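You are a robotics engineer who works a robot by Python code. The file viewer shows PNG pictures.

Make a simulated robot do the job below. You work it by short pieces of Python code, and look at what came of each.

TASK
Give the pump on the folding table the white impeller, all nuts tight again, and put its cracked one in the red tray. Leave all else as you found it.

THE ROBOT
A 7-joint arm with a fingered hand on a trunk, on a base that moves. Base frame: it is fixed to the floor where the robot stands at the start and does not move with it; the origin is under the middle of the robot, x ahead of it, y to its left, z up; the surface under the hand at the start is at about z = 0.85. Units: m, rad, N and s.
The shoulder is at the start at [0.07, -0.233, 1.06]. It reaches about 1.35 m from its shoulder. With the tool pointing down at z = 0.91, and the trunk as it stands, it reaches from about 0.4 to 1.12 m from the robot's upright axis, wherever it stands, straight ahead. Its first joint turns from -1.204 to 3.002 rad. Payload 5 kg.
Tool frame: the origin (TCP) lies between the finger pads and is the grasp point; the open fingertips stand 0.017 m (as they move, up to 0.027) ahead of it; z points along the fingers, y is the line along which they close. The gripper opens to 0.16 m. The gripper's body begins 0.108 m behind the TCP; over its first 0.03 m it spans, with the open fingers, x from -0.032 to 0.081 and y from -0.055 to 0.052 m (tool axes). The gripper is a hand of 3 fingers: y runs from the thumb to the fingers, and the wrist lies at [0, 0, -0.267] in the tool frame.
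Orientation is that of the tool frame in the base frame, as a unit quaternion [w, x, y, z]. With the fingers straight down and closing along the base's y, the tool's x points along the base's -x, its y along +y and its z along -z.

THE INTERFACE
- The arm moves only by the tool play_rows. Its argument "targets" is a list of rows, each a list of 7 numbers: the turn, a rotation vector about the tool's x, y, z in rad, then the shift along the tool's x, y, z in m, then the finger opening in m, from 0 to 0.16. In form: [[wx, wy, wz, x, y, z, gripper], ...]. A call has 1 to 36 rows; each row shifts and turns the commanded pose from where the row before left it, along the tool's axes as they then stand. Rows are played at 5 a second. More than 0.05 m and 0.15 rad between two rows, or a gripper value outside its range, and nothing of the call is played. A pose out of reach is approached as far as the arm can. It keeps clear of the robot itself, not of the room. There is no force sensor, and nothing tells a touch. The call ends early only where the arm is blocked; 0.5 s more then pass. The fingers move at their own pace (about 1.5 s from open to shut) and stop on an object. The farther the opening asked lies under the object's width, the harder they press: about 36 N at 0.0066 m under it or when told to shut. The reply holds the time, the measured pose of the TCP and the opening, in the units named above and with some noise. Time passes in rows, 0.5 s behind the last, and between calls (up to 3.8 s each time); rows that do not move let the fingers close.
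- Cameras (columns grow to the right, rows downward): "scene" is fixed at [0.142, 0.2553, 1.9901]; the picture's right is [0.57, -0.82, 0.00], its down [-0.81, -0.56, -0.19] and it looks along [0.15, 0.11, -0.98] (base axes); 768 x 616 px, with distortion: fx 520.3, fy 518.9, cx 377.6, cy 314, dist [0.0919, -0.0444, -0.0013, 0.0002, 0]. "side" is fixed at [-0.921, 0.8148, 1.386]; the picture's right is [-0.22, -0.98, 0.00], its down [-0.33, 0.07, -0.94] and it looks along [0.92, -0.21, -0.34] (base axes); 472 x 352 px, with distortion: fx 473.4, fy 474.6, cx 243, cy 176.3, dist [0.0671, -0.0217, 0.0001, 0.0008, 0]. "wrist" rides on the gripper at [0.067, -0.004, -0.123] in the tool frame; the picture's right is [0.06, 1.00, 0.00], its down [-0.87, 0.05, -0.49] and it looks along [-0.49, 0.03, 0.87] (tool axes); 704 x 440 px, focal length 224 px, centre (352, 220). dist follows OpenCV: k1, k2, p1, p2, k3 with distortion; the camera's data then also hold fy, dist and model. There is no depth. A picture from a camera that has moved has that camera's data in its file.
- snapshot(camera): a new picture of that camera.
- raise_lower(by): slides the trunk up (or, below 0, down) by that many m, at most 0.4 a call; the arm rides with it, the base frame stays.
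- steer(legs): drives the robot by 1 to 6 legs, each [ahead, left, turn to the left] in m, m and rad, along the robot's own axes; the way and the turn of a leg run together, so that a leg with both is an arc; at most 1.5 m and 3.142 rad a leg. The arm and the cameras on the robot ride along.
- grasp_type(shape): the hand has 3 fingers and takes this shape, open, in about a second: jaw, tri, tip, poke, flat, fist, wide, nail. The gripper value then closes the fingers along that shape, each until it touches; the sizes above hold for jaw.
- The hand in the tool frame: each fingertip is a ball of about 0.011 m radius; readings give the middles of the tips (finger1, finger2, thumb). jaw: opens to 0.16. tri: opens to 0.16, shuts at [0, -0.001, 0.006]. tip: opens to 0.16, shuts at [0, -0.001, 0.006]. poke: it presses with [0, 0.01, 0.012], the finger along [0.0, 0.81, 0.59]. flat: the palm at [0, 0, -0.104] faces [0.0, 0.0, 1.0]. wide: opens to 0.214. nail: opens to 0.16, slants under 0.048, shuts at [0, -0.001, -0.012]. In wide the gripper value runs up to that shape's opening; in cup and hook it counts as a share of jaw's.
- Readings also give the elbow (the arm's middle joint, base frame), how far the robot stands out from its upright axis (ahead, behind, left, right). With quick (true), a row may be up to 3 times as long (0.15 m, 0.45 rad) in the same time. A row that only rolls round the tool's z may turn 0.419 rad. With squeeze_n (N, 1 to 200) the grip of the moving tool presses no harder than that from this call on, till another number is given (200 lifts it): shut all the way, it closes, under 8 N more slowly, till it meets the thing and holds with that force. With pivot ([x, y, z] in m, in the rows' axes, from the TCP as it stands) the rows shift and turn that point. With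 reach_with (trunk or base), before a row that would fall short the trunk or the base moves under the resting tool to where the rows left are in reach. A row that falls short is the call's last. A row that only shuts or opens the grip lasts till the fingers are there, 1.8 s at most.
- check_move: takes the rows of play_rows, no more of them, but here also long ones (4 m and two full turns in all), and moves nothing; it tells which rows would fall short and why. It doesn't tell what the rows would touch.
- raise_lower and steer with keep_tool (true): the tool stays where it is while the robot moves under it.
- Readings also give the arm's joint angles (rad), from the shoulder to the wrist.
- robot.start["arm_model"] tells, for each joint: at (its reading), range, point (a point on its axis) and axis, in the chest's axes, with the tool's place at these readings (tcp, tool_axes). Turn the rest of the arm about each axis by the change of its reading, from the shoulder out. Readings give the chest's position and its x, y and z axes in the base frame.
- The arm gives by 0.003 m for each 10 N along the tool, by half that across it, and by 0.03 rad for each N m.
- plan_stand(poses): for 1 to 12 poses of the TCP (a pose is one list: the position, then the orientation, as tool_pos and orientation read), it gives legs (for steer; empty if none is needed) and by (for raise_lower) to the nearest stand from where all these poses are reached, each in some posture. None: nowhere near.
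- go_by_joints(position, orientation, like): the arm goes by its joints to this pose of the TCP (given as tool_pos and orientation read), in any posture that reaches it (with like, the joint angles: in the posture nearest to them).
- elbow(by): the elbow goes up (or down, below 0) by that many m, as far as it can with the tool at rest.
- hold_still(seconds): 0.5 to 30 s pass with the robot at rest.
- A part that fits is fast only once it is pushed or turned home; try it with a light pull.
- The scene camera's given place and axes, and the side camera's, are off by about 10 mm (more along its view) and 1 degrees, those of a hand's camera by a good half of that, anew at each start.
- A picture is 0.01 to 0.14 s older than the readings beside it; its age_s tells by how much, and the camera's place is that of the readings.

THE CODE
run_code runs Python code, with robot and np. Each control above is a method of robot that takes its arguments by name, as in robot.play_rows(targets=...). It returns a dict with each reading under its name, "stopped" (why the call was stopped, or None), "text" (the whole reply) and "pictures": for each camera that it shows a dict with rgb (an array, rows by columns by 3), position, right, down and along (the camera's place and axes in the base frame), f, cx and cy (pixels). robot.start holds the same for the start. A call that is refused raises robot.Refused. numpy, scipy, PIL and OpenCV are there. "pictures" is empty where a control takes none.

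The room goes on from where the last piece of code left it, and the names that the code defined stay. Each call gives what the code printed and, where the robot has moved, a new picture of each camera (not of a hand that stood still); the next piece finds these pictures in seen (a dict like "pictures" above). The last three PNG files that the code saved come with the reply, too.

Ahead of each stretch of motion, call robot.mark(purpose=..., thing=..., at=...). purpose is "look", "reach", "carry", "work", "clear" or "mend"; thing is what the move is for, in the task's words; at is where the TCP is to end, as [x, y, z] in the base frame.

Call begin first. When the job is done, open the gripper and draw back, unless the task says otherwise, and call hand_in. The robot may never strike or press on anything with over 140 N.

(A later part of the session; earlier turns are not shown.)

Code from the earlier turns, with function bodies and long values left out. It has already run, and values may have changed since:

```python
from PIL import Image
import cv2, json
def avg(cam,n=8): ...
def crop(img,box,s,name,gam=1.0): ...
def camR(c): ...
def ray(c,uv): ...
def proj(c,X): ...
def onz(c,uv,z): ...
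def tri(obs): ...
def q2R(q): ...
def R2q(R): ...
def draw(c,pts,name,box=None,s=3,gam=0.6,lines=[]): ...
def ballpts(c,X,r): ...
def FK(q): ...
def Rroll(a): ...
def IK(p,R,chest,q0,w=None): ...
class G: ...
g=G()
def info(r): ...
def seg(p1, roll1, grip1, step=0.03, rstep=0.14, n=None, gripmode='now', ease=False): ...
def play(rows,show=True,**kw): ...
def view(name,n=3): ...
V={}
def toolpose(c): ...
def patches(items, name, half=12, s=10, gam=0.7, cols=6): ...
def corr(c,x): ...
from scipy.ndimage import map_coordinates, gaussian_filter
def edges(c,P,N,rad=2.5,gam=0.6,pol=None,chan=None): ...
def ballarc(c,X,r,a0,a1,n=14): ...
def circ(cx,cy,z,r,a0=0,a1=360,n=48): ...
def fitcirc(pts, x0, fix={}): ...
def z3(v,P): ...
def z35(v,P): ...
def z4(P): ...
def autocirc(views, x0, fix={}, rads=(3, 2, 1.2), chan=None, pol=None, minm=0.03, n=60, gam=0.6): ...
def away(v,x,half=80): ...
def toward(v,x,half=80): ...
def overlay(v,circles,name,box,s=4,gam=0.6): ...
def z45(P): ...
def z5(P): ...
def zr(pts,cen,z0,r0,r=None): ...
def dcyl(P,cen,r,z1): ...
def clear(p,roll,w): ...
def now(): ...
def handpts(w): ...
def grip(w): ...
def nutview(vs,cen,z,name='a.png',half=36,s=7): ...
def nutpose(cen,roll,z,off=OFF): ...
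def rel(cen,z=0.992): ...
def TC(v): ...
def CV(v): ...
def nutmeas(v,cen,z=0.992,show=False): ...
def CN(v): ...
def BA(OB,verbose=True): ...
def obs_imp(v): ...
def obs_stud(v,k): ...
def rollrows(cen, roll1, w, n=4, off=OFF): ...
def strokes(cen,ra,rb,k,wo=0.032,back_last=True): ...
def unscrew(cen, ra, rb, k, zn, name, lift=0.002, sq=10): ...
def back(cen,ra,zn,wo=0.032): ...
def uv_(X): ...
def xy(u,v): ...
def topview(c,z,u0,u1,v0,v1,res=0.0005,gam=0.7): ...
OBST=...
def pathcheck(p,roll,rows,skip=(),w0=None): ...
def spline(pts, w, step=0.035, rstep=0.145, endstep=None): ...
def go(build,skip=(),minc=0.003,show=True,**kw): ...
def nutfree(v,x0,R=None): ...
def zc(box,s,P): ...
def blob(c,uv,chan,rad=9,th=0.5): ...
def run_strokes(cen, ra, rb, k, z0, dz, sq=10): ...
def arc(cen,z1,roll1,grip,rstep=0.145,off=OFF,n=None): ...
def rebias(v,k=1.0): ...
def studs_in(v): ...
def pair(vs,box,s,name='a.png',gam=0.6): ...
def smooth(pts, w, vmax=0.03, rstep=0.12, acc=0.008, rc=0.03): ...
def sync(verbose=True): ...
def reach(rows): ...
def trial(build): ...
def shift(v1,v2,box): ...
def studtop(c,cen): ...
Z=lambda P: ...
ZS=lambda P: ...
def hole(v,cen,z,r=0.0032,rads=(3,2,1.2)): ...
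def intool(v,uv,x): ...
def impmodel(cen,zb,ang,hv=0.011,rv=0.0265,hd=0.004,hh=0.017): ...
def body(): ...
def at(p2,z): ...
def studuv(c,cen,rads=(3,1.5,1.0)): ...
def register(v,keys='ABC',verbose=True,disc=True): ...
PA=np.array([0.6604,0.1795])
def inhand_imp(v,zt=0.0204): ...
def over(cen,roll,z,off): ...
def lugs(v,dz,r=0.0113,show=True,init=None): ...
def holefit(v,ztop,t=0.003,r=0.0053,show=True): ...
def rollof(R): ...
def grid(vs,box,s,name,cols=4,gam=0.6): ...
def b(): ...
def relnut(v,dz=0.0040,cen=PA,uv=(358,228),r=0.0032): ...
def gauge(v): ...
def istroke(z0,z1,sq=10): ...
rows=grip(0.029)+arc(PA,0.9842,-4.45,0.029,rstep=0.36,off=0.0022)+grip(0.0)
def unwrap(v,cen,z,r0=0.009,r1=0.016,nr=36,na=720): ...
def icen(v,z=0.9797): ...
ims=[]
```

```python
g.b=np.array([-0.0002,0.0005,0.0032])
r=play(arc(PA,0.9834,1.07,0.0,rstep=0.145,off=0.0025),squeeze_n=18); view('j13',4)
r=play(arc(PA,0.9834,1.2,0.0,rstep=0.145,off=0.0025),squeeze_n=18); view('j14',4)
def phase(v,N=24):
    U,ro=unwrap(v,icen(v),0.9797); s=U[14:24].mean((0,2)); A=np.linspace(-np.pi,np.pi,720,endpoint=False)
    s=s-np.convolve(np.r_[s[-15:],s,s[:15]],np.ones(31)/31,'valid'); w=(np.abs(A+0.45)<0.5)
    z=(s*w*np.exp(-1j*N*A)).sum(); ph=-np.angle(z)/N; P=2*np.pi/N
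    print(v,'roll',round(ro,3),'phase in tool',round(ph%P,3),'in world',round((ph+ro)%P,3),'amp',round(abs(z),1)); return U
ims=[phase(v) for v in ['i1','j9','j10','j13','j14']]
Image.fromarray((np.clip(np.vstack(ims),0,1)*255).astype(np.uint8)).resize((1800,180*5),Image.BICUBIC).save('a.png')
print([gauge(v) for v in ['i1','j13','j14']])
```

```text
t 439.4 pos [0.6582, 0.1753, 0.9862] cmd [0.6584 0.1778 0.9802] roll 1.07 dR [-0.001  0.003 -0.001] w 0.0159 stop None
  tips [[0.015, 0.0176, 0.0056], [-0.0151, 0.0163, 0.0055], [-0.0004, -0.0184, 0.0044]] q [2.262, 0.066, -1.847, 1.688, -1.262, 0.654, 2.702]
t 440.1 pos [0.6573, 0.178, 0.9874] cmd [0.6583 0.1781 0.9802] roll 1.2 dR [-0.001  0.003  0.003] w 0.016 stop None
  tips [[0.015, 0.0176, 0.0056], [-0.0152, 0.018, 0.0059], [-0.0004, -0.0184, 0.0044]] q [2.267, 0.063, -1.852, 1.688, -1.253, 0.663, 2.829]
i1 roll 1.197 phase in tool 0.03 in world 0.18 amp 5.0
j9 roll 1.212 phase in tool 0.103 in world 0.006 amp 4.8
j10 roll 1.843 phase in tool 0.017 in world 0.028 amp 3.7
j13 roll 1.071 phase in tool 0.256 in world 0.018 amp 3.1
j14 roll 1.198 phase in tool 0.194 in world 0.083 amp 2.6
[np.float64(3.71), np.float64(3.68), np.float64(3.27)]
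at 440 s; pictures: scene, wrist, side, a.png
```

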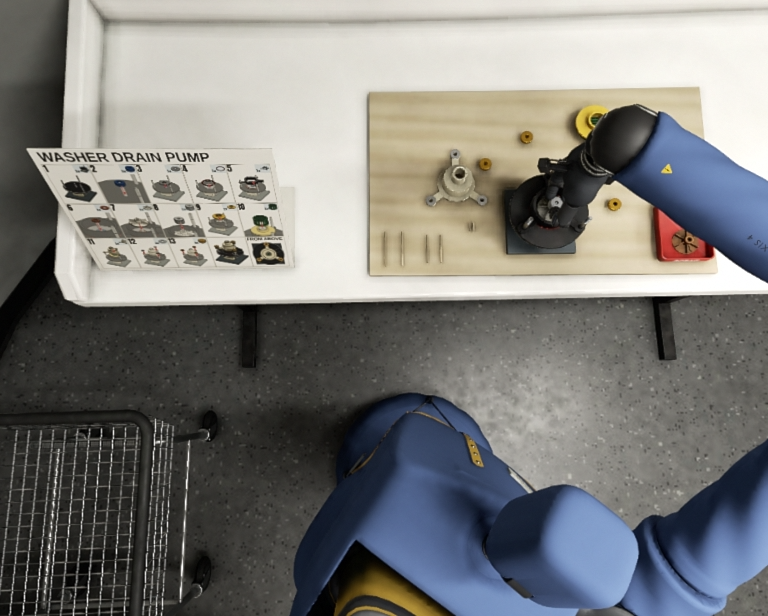

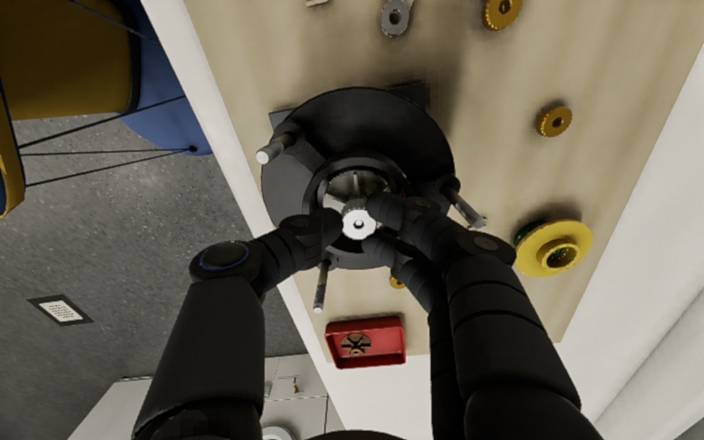

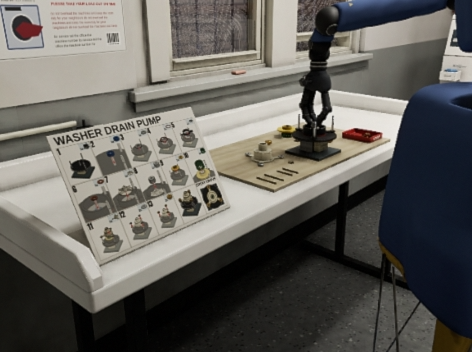

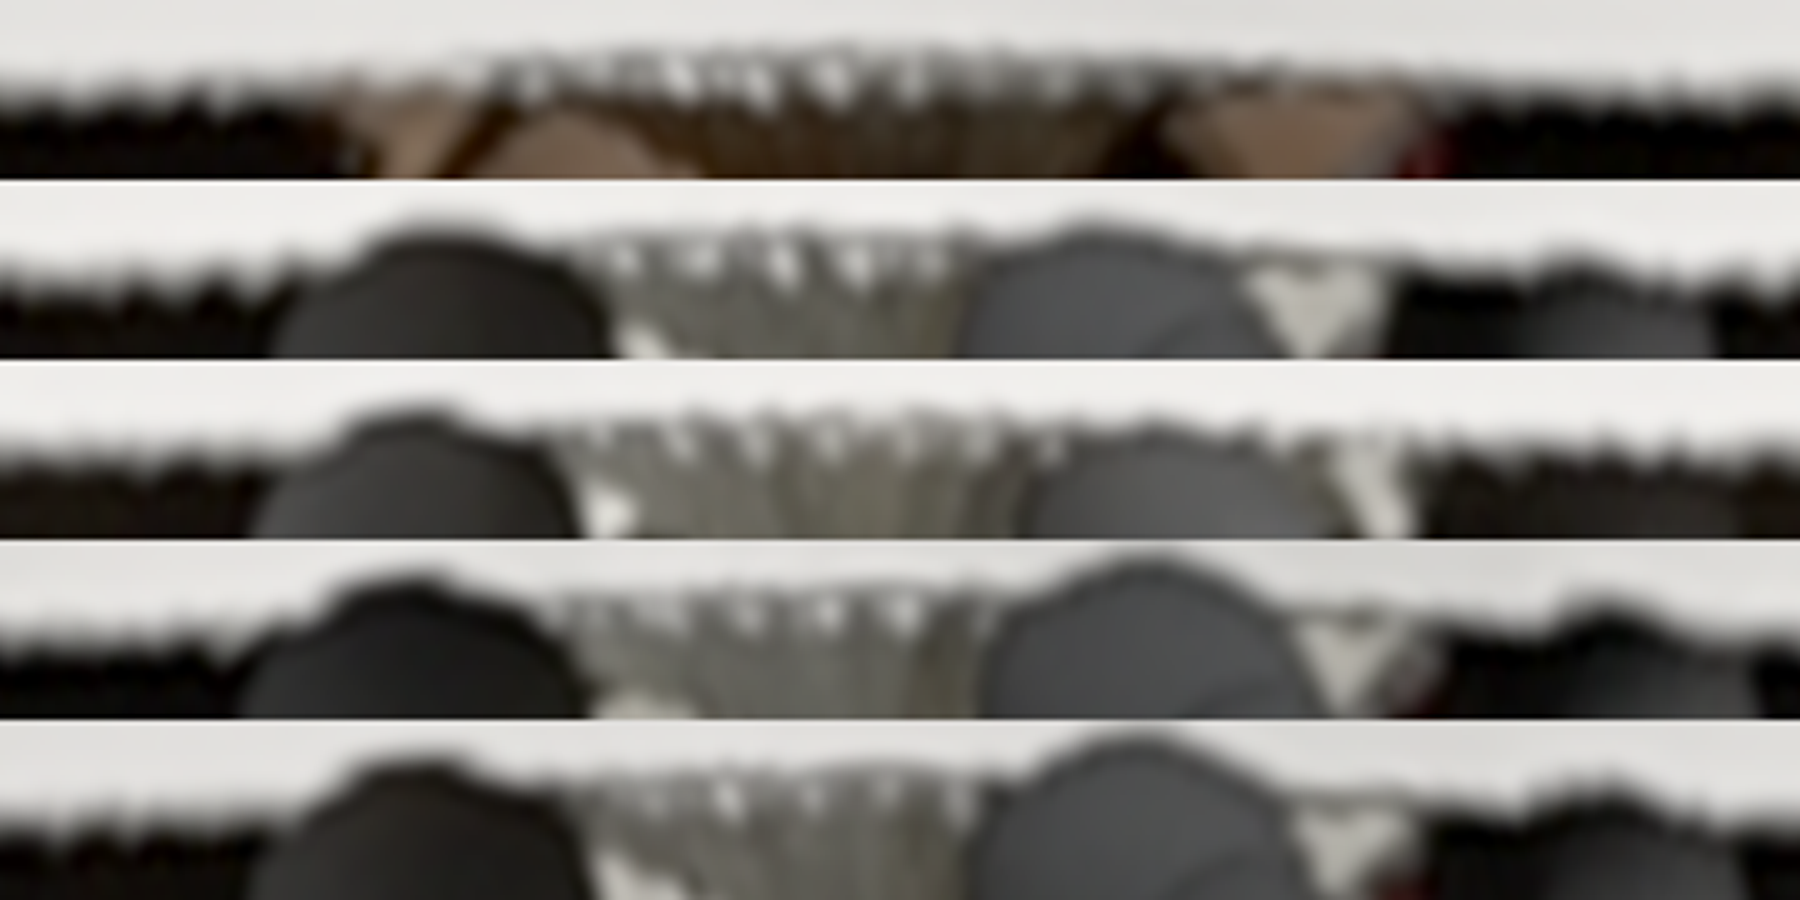

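```python
p0=g.p.copy(); sync(); ps=g.p.copy(); g.p=p0
grid(['i1','j9','j13','j14'],(300,150,410,260),4.4,'a.png',cols=4,gam=0.5)
grid(['h18','j12'],(300,150,410,270),6,'b.png',cols=2,gam=0.7)
print(g.last['text'])
```

```text
sync [0.6579 0.1788 0.986 ] was [0.6583 0.1781 0.9802]
t: 440.1
tool_pos: [0.6573, 0.178, 0.9874]
orientation: [-0.001, 0.563, 0.826, -0.001]
gripper_width: 0.016
shape: tri
fingertips: [[0.015, 0.0176, 0.0056], [-0.0152, 0.018, 0.0059], [-0.0004, -0.0184, 0.0044]]
joint angles: [2.267, 0.063, -1.852, 1.688, -1.253, 0.663, 2.829]
elbow: [0.5087, -0.2302, 1.4116]
joints allow a turn about the tool's z of: [0.175, -6.283]
trunk travel left (down, up): [-0.45, 0.49]
robot x, y, heading: [0.0028, -0.0007, 0.005]
stands out: [0.732, 0.28, 0.28, 0.317]
chest position: [0.0039, -0.0012, 1.0596]
chest axes: [[1.0, 0.0001, -0.0042], [-0.0001, 1.0, 0.0012], [0.0042, -0.0012, 1.0]]
at 440 s; pictures: scene, wrist, side, a.png, b.png
```

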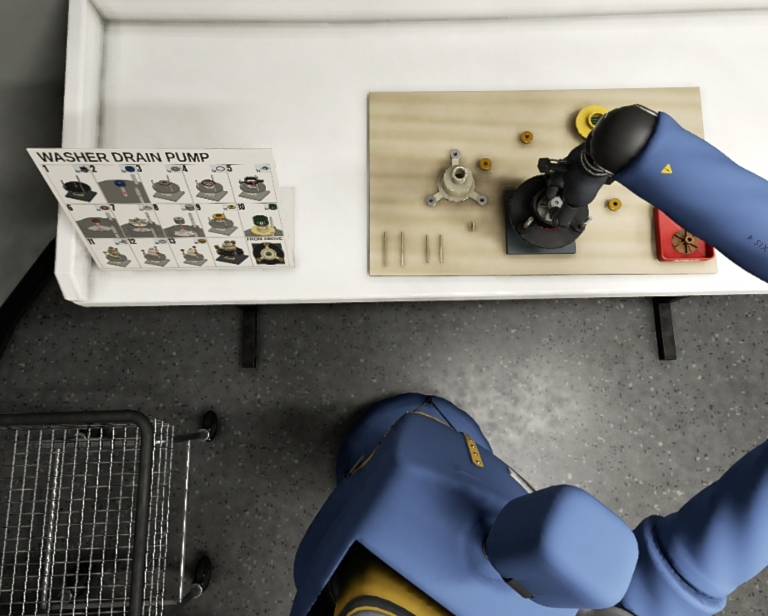

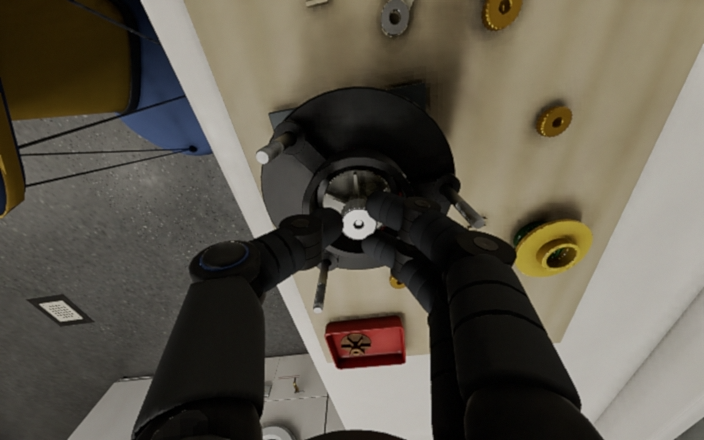

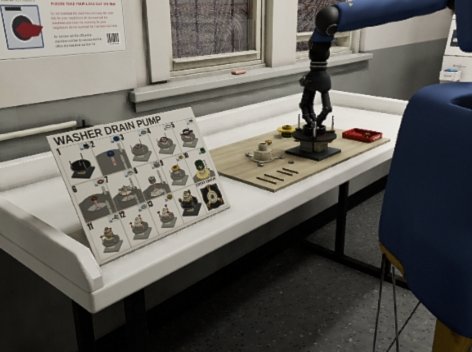

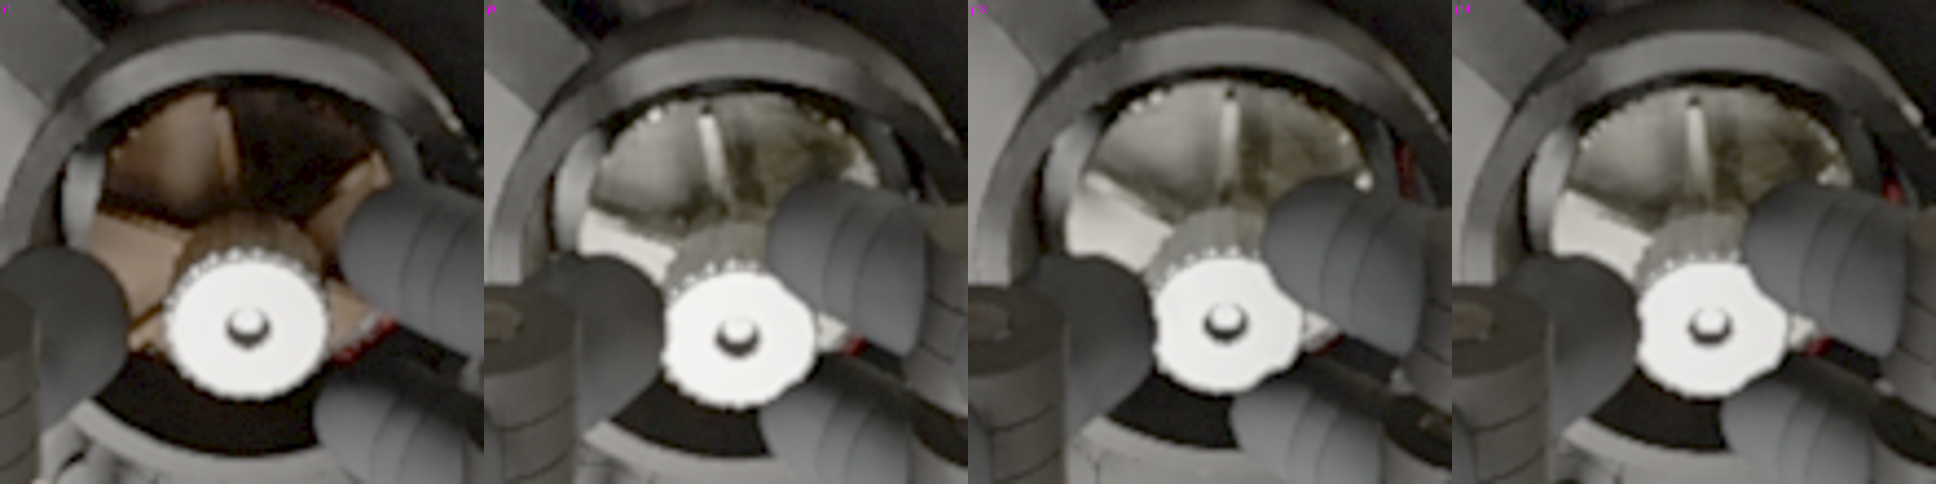

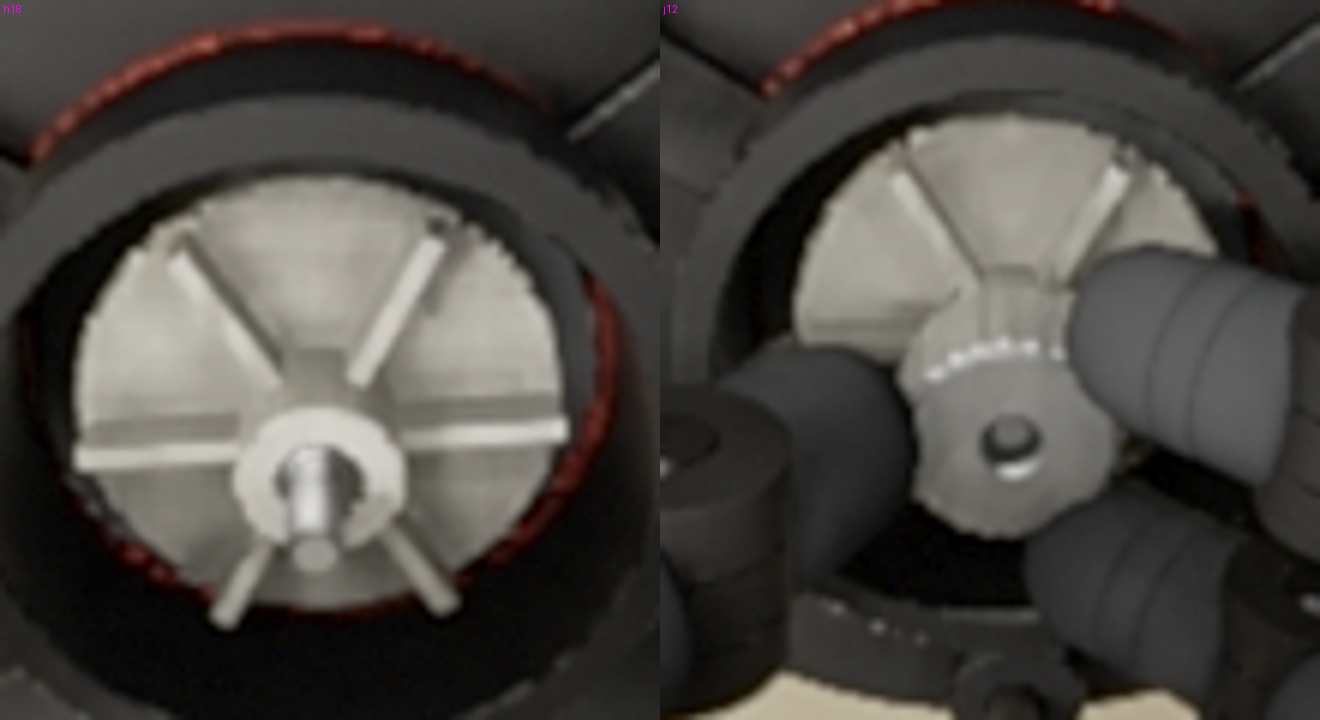

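```python
g.b=np.array([-0.0006,0.0002,0.0064])
r=play(grip(0.029)); view('j15',4)
rows=arc(PA,0.9838,0.2,0.029,rstep=0.25,off=0.0022)+grip(0.0)
r=play(rows,quick=True,squeeze_n=20); view('j16',3)
r=play(arc(PA,0.9836,1.2,0.0,rstep=0.125,off=0.0025),squeeze_n=20); view('j17',3)
r=play(grip(0.029)); view('j18',4)
ims=[phase(v) for v in ['j15','j16','j17','j18']]
Image.fromarray((np.clip(np.vstack(ims),0,1)*255).astype(np.uint8)).resize((1800,180*4),Image.BICUBIC).save('a.png')
print([gauge(v) for v in ['i1','j15','j18']])
grid(['i1','j15','j17','j18'],(300,150,410,260),4.4,'b.png',cols=4,gam=0.6)
```

```text
t 441.7 pos [0.6578, 0.1778, 0.9872] cmd [0.6583 0.1781 0.9802] roll 1.2 dR [ 0.002  0.003 -0.003] w 0.0296 stop None
  tips [[0.0152, 0.0247, 0.006], [-0.0152, 0.0251, 0.0058], [-0.0001, -0.0261, 0.0037]] q [2.265, 0.065, -1.852, 1.688, -1.253, 0.661, 2.834]
t 443.6 pos [0.6605, 0.1782, 0.983] cmd [0.6606 0.1771 0.9774] roll 0.2 dR [ 0.004  0.002 -0.01 ] w 0.0163 stop None
  tips [[0.0148, 0.0171, 0.0055], [-0.0146, 0.0174, 0.0067], [0.0003, -0.0206, 0.0038]] q [2.353, 0.04, -1.976, 1.71, -1.084, 0.721, 1.901]
t 445.6 pos [0.658, 0.1811, 0.9828] cmd [0.6587 0.1784 0.9772] roll 1.2 dR [ 0.001 -0.006 -0.001] w 0.0148 stop None
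  tips [[0.0148, 0.0116, 0.0036], [-0.0153, 0.0198, 0.0071], [-0.0001, -0.0188, 0.004]] q [2.264, 0.061, -1.852, 1.691, -1.248, 0.649, 2.841]
t 446.9 pos [0.6591, 0.1794, 0.9839] cmd [0.6587 0.1784 0.9772] roll 1.2 dR [-0.002 -0.003 -0.011] w 0.0309 stop None
  tips [[0.0153, 0.0257, 0.0056], [-0.0154, 0.0253, 0.0058], [0.0006, -0.0264, 0.0049]] q [2.265, 0.061, -1.852, 1.691, -1.251, 0.651, 2.847]
j15 roll 1.203 phase in tool 0.157 in world 0.051 amp 3.0
j16 roll 0.21 phase in tool 0.122 in world 0.071 amp 2.8
j17 roll 1.202 phase in tool 0.044 in world 0.198 amp 0.6
j18 roll 1.211 phase in tool 0.079 in world 0.243 amp 4.1
[np.float64(3.71), np.float64(3.0), np.float64(3.71)]
at 447 s; pictures: scene, wrist, side, a.png, b.png
```

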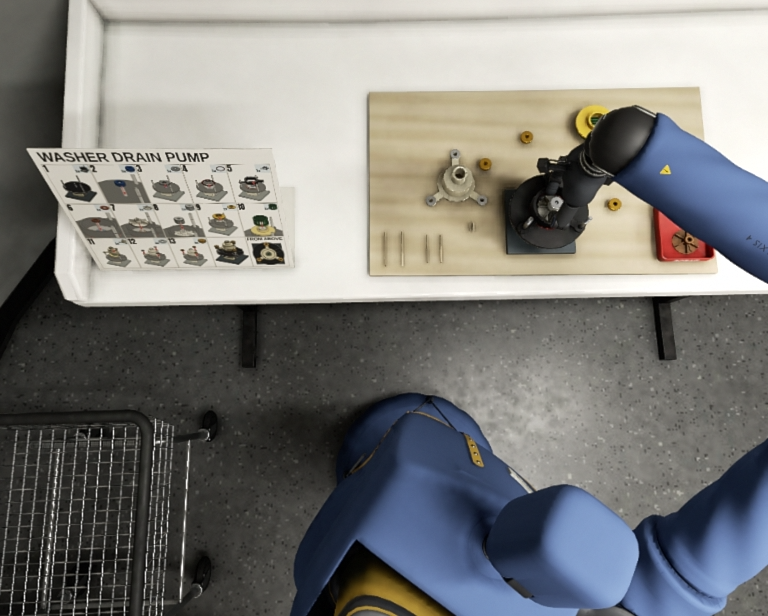

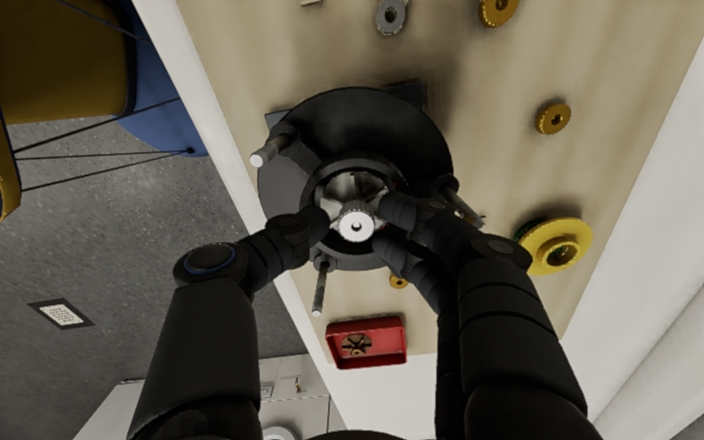

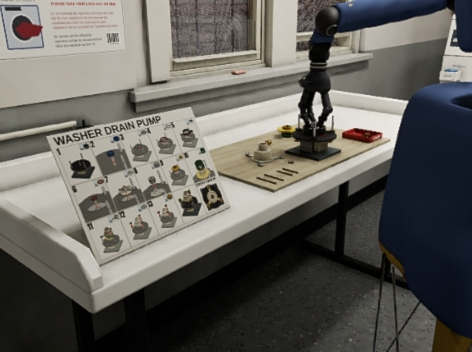

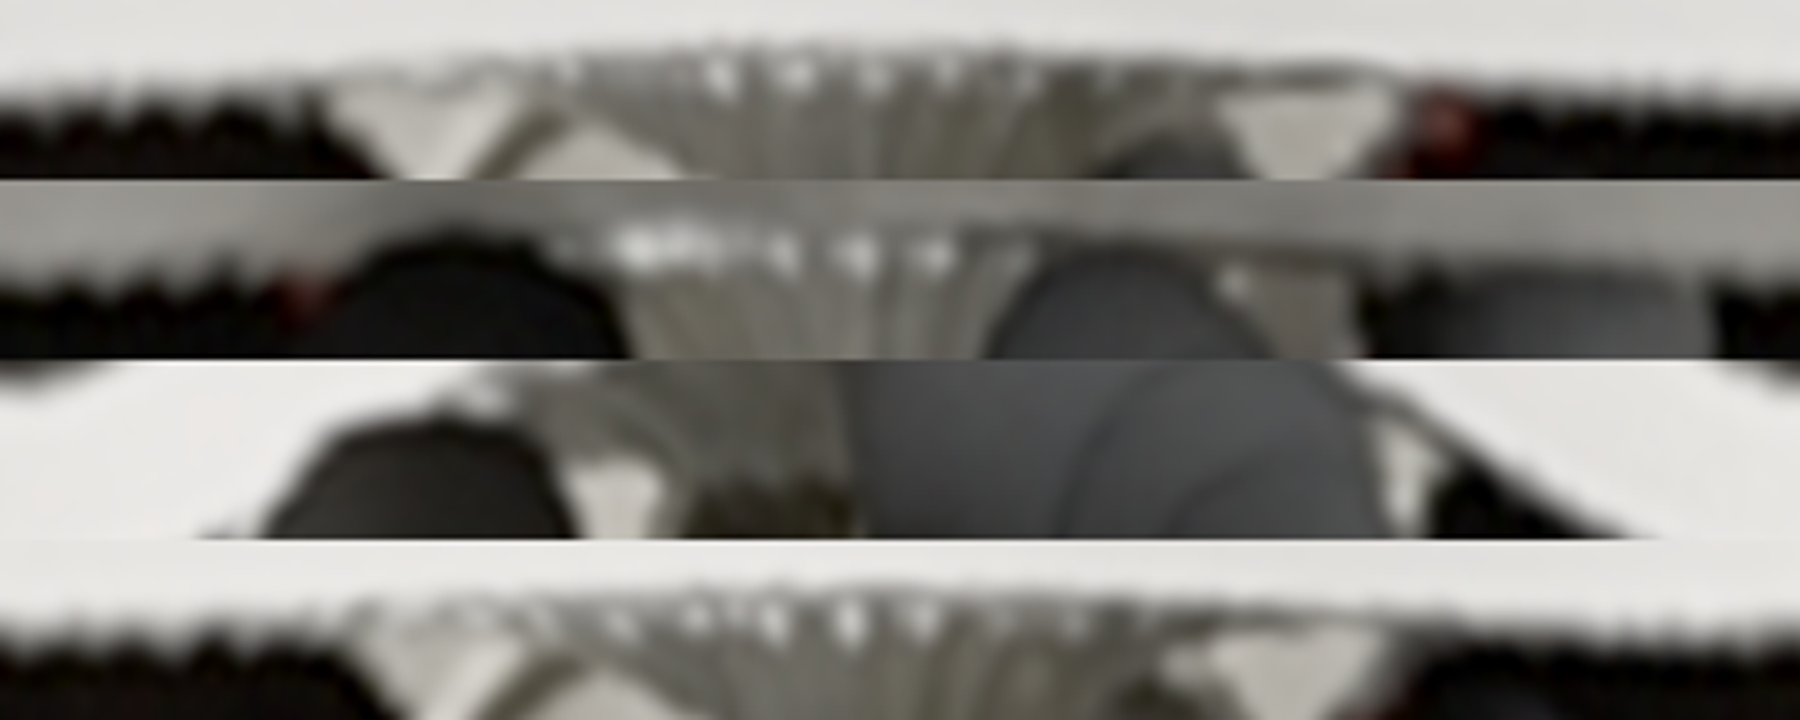

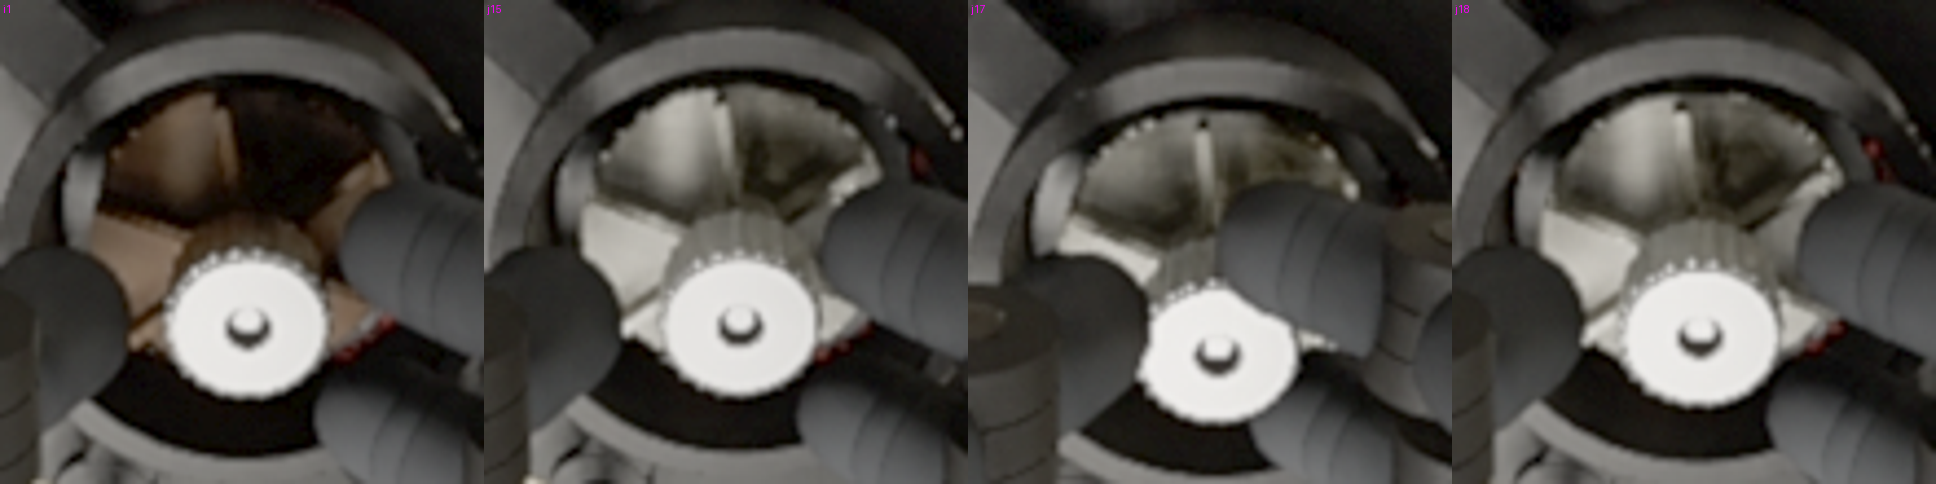

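```python
view('j18b',12)
its=[]
for v in ['i0','i1','i4','j8','j9','j13','j14','j15','j17','j18','j18b']:
    c=CV(v); im=cv2.cvtColor(c['rgb'],cv2.COLOR_RGB2GRAY).astype(float)
    u0=proj(c,[*PA,0.9797])[0]; x0,y0=int(u0[0]),int(u0[1])
    sub=im[y0-9:y0+10,x0-9:x0+10]; top=np.percentile(sub,80); ys,xs=np.mgrid[y0-9:y0+10,x0-9:x0+10]
    m=np.clip((top-sub)/top,0,1); w=np.clip(m-0.3,0,1)*(np.hypot(xs-x0,ys-y0)<8.5); cx=(w*xs).sum()/w.sum(); cy=(w*ys).sum()/w.sum()
    dist=np.linalg.norm(c['position']-[*PA,0.9797]); area=(m*(np.hypot(xs-cx,ys-cy+1.5)<7.5)).sum()*(dist/0.224)**2
    print(v,round(area,2),round(dist,4),round(top)); its.append((c,(cx+0.5,cy-1),v,[]))
patches(its,'a.png',half=9,s=17,gam=1.0,cols=6)
```

```text
i0 18.22 0.1777 225
i1 18.39 0.1489 217
i4 20.54 0.1501 220
j8 23.29 0.1504 212
j9 19.85 0.1514 230
j13 19.86 0.1502 214
j14 18.32 0.152 212
j15 18.16 0.1513 213
j17 19.18 0.1499 224
j18 17.88 0.1498 222
j18b 17.99 0.1498 219
at 447 s; pictures: a.png
```

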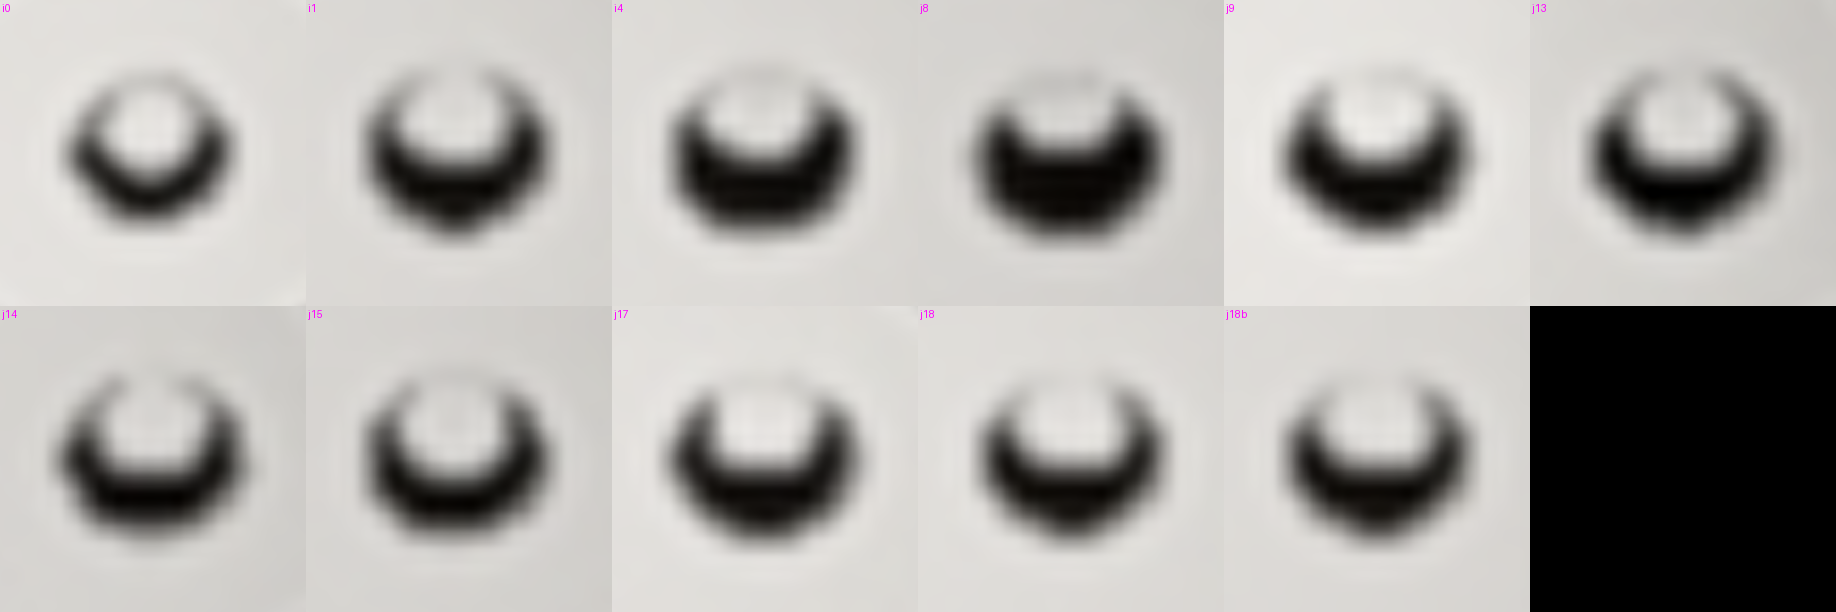

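```python
rows=arc(PA,0.9836,0.8,0.029,rstep=0.14,off=0.0022)+grip(0.0)+arc(PA,0.9836,1.2,0.0,rstep=0.1,off=0.0022)
r=play(rows,squeeze_n=16); view('j19',3)
r=play(grip(0.029)); view('j20',6)
ims=[phase(v) for v in ['j15','j18b','j20']]
Image.fromarray((np.clip(np.vstack(ims),0,1)*255).astype(np.uint8)).resize((1800,180*3),Image.BICUBIC).save('a.png')
grid(['j18b','j19','j20'],(320,185,395,255),8,'b.png',cols=3,gam=0.8)
```

```text
t 450.0 pos [0.6575, 0.1799, 0.9821] cmd [0.6589 0.1785 0.9772] roll 1.2 dR [ 0.006 -0.002  0.001] w 0.0162 stop None
  tips [[0.0141, 0.0148, 0.0065], [-0.0156, 0.0176, 0.0057], [0.0003, -0.0187, 0.0042]] q [2.257, 0.066, -1.847, 1.693, -1.253, 0.646, 2.836]
t 451.3 pos [0.6592, 0.1778, 0.9835] cmd [0.6589 0.1785 0.9772] roll 1.2 dR [ 0.004 -0.001 -0.004] w 0.03 stop None
  tips [[0.0147, 0.026, 0.006], [-0.0152, 0.0248, 0.0068], [0.0008, -0.0264, 0.0037]] q [2.257, 0.066, -1.847, 1.691, -1.255, 0.648, 2.838]
j15 roll 1.203 phase in tool 0.157 in world 0.051 amp 3.0
j18b roll 1.211 phase in tool 0.078 in world 0.242 amp 4.1
j20 roll 1.204 phase in tool 0.077 in world 0.233 amp 3.9
at 451 s; pictures: scene, wrist, side, a.png, b.png
```

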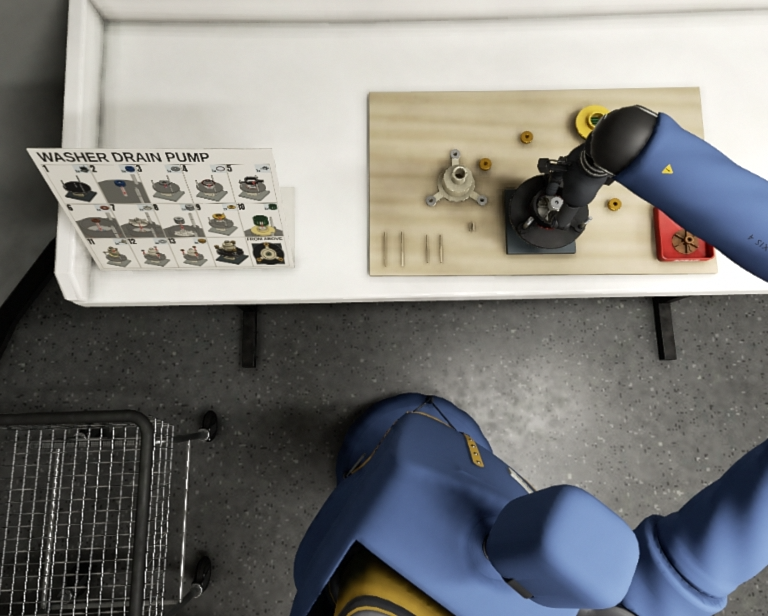

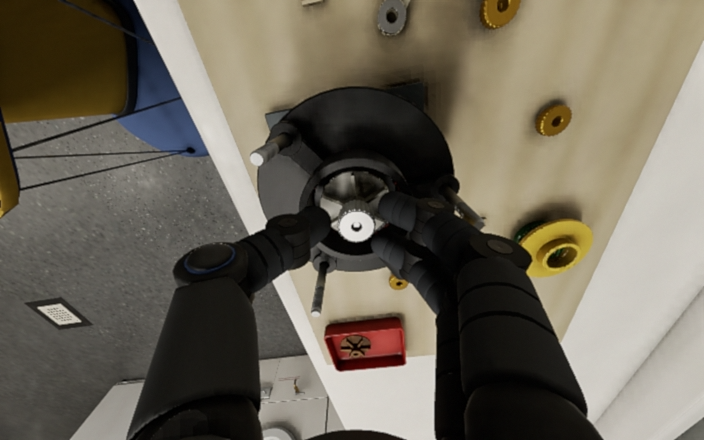

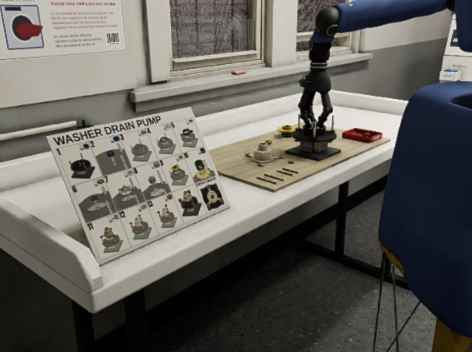

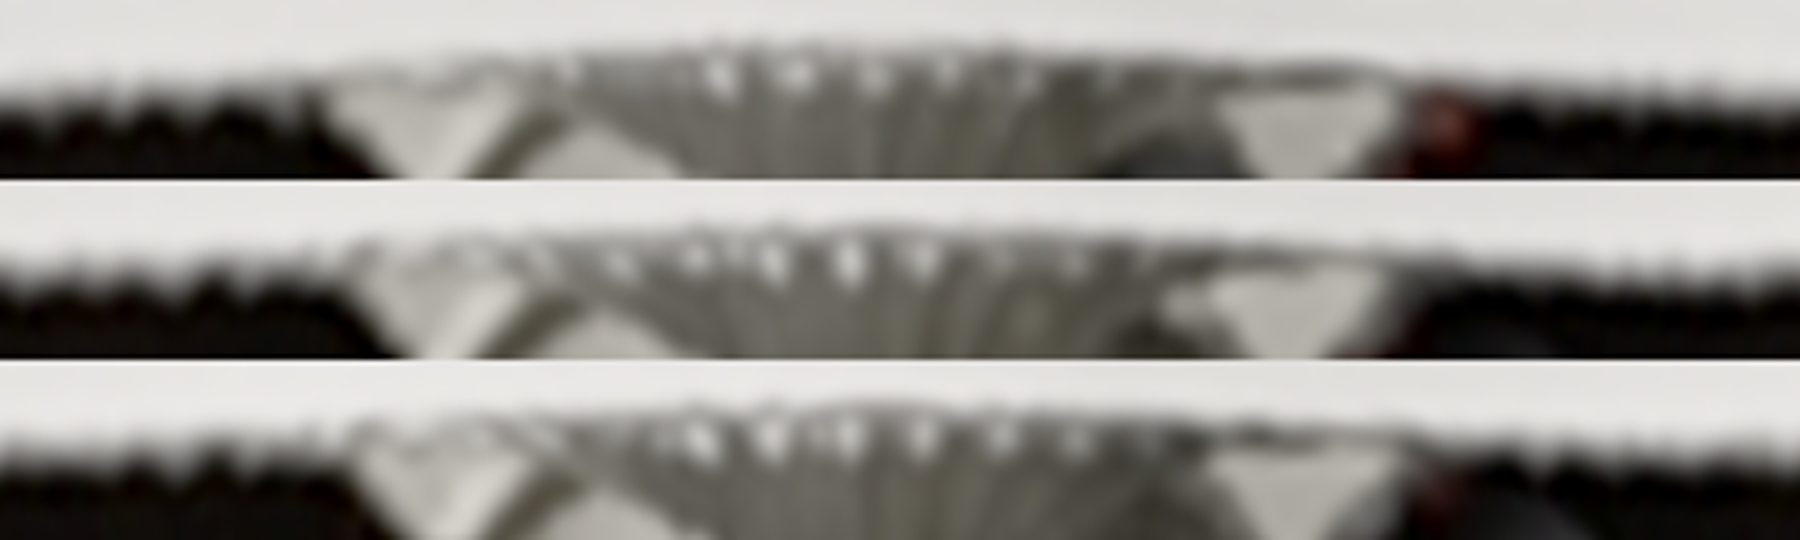

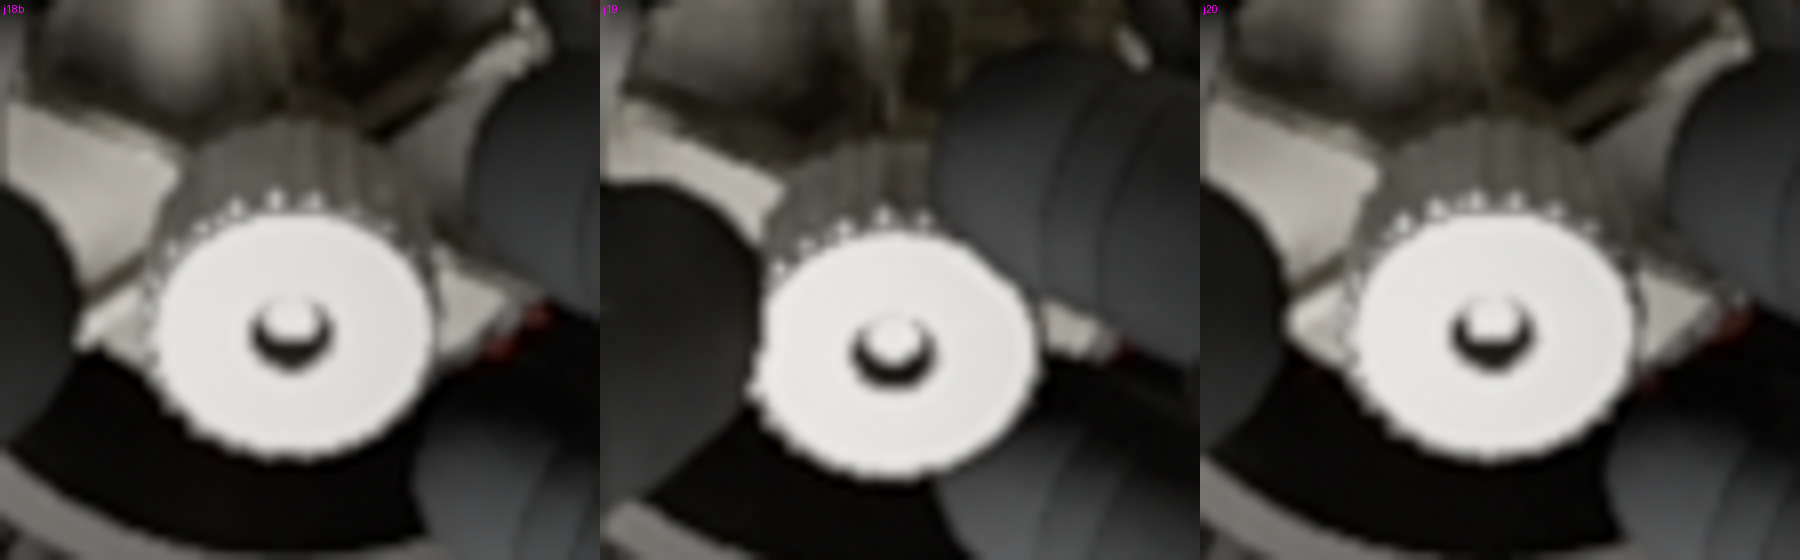

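```python
OBST.pop('shaft',None); OBST['inut']=(np.array(PA),0.0127,0.980)
for v in ['p%d'%i for i in range(8)]+['s%d'%i for i in range(7)]:
    p,R=TC(v); rd=V[v]['read']; print(v,round(rd['t'],1),p.round(4),round(rollof(R),2),rd['gripper_width'],rd['shape'],np.round(np.array(rd['fingertips'])*1000,1).tolist())
grid(['p%d'%i for i in range(8)],(230,120,480,320),1.9,'a.png',cols=4)
grid(['s%d'%i for i in range(7)],(230,120,480,320),1.9,'b.png',cols=4)
```

```text
p0 268.7 [0.6604 0.1787 1.0237] -0.52 0.0632 tri [[14.3, 44.1, 6.9], [-14.8, 42.3, 5.7], [-0.1, -43.6, 5.1]]
p1 271.0 [0.6609 0.1793 0.975 ] -0.52 0.0951 tri [[15.4, 57.9, 6.3], [-14.9, 59.0, 5.8], [0.5, -58.4, 4.7]]
p2 272.3 [0.6606 0.1788 0.975 ] -0.52 0.0798 tri [[14.1, 47.3, 7.4], [-14.4, 49.7, 5.9], [0.0, -53.4, 4.9]]
p3 274.1 [0.6613 0.1798 0.982 ] -0.52 0.0763 tri [[15.0, 47.0, 7.0], [-14.5, 46.9, 6.2], [0.4, -50.5, 5.2]]
p4 275.4 [0.662  0.1798 1.0081] -0.52 0.0763 tri [[15.0, 47.0, 7.0], [-14.5, 46.9, 6.2], [0.4, -50.5, 5.2]]
p5 279.3 [0.9105 0.2004 0.9054] -0.52 0.0763 tri [[15.0, 47.0, 7.0], [-14.5, 46.9, 6.2], [0.4, -50.5, 5.2]]
p6 280.3 [0.911  0.1995 0.8996] -0.52 0.0762 tri [[15.1, 47.2, 6.1], [-14.5, 46.9, 6.2], [0.4, -50.5, 5.2]]
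p7 281.8 [0.9109 0.2014 0.8958] -0.52 0.0944 tri [[15.2, 58.5, 5.3], [-15.2, 58.4, 5.6], [-0.1, -59.5, 5.2]]
s0 255.3 [0.6596 0.1801 1.0252] -0.52 0.0737 tri [[14.2, 47.8, 5.5], [-15.1, 47.4, 6.2], [-0.2, -48.4, 5.0]]
s1 256.6 [0.6626 0.1782 0.9941] -0.52 0.0638 tri [[15.4, 41.8, 7.3], [-14.9, 41.4, 5.4], [-0.4, -43.7, 5.1]]
s2 258.2 [0.6628 0.1783 0.9942] -0.52 0.041 tri [[14.4, 32.0, 5.2], [-15.3, 31.4, 6.2], [-0.6, -31.5, 5.4]]
s3 259.9 [0.6625 0.1775 1.0386] -0.52 0.0413 tri [[15.3, 31.3, 5.9], [-14.9, 32.2, 6.7], [-0.6, -31.5, 5.4]]
s4 263.3 [0.9123 0.1966 0.8939] -0.52 0.0413 tri [[15.3, 31.3, 5.9], [-14.9, 32.2, 6.7], [-0.6, -31.5, 5.4]]
s5 264.2 [0.9121 0.1991 0.8855] -0.52 0.0414 tri [[15.3, 31.3, 5.9], [-14.4, 30.1, 6.3], [-0.6, -31.5, 5.4]]
s6 265.6 [0.9119 0.1991 0.8851] -0.52 0.0631 tri [[14.3, 44.1, 6.9], [-14.8, 42.3, 5.7], [-0.1, -43.6, 5.1]]
at 451 s; pictures: a.png, b.png
```

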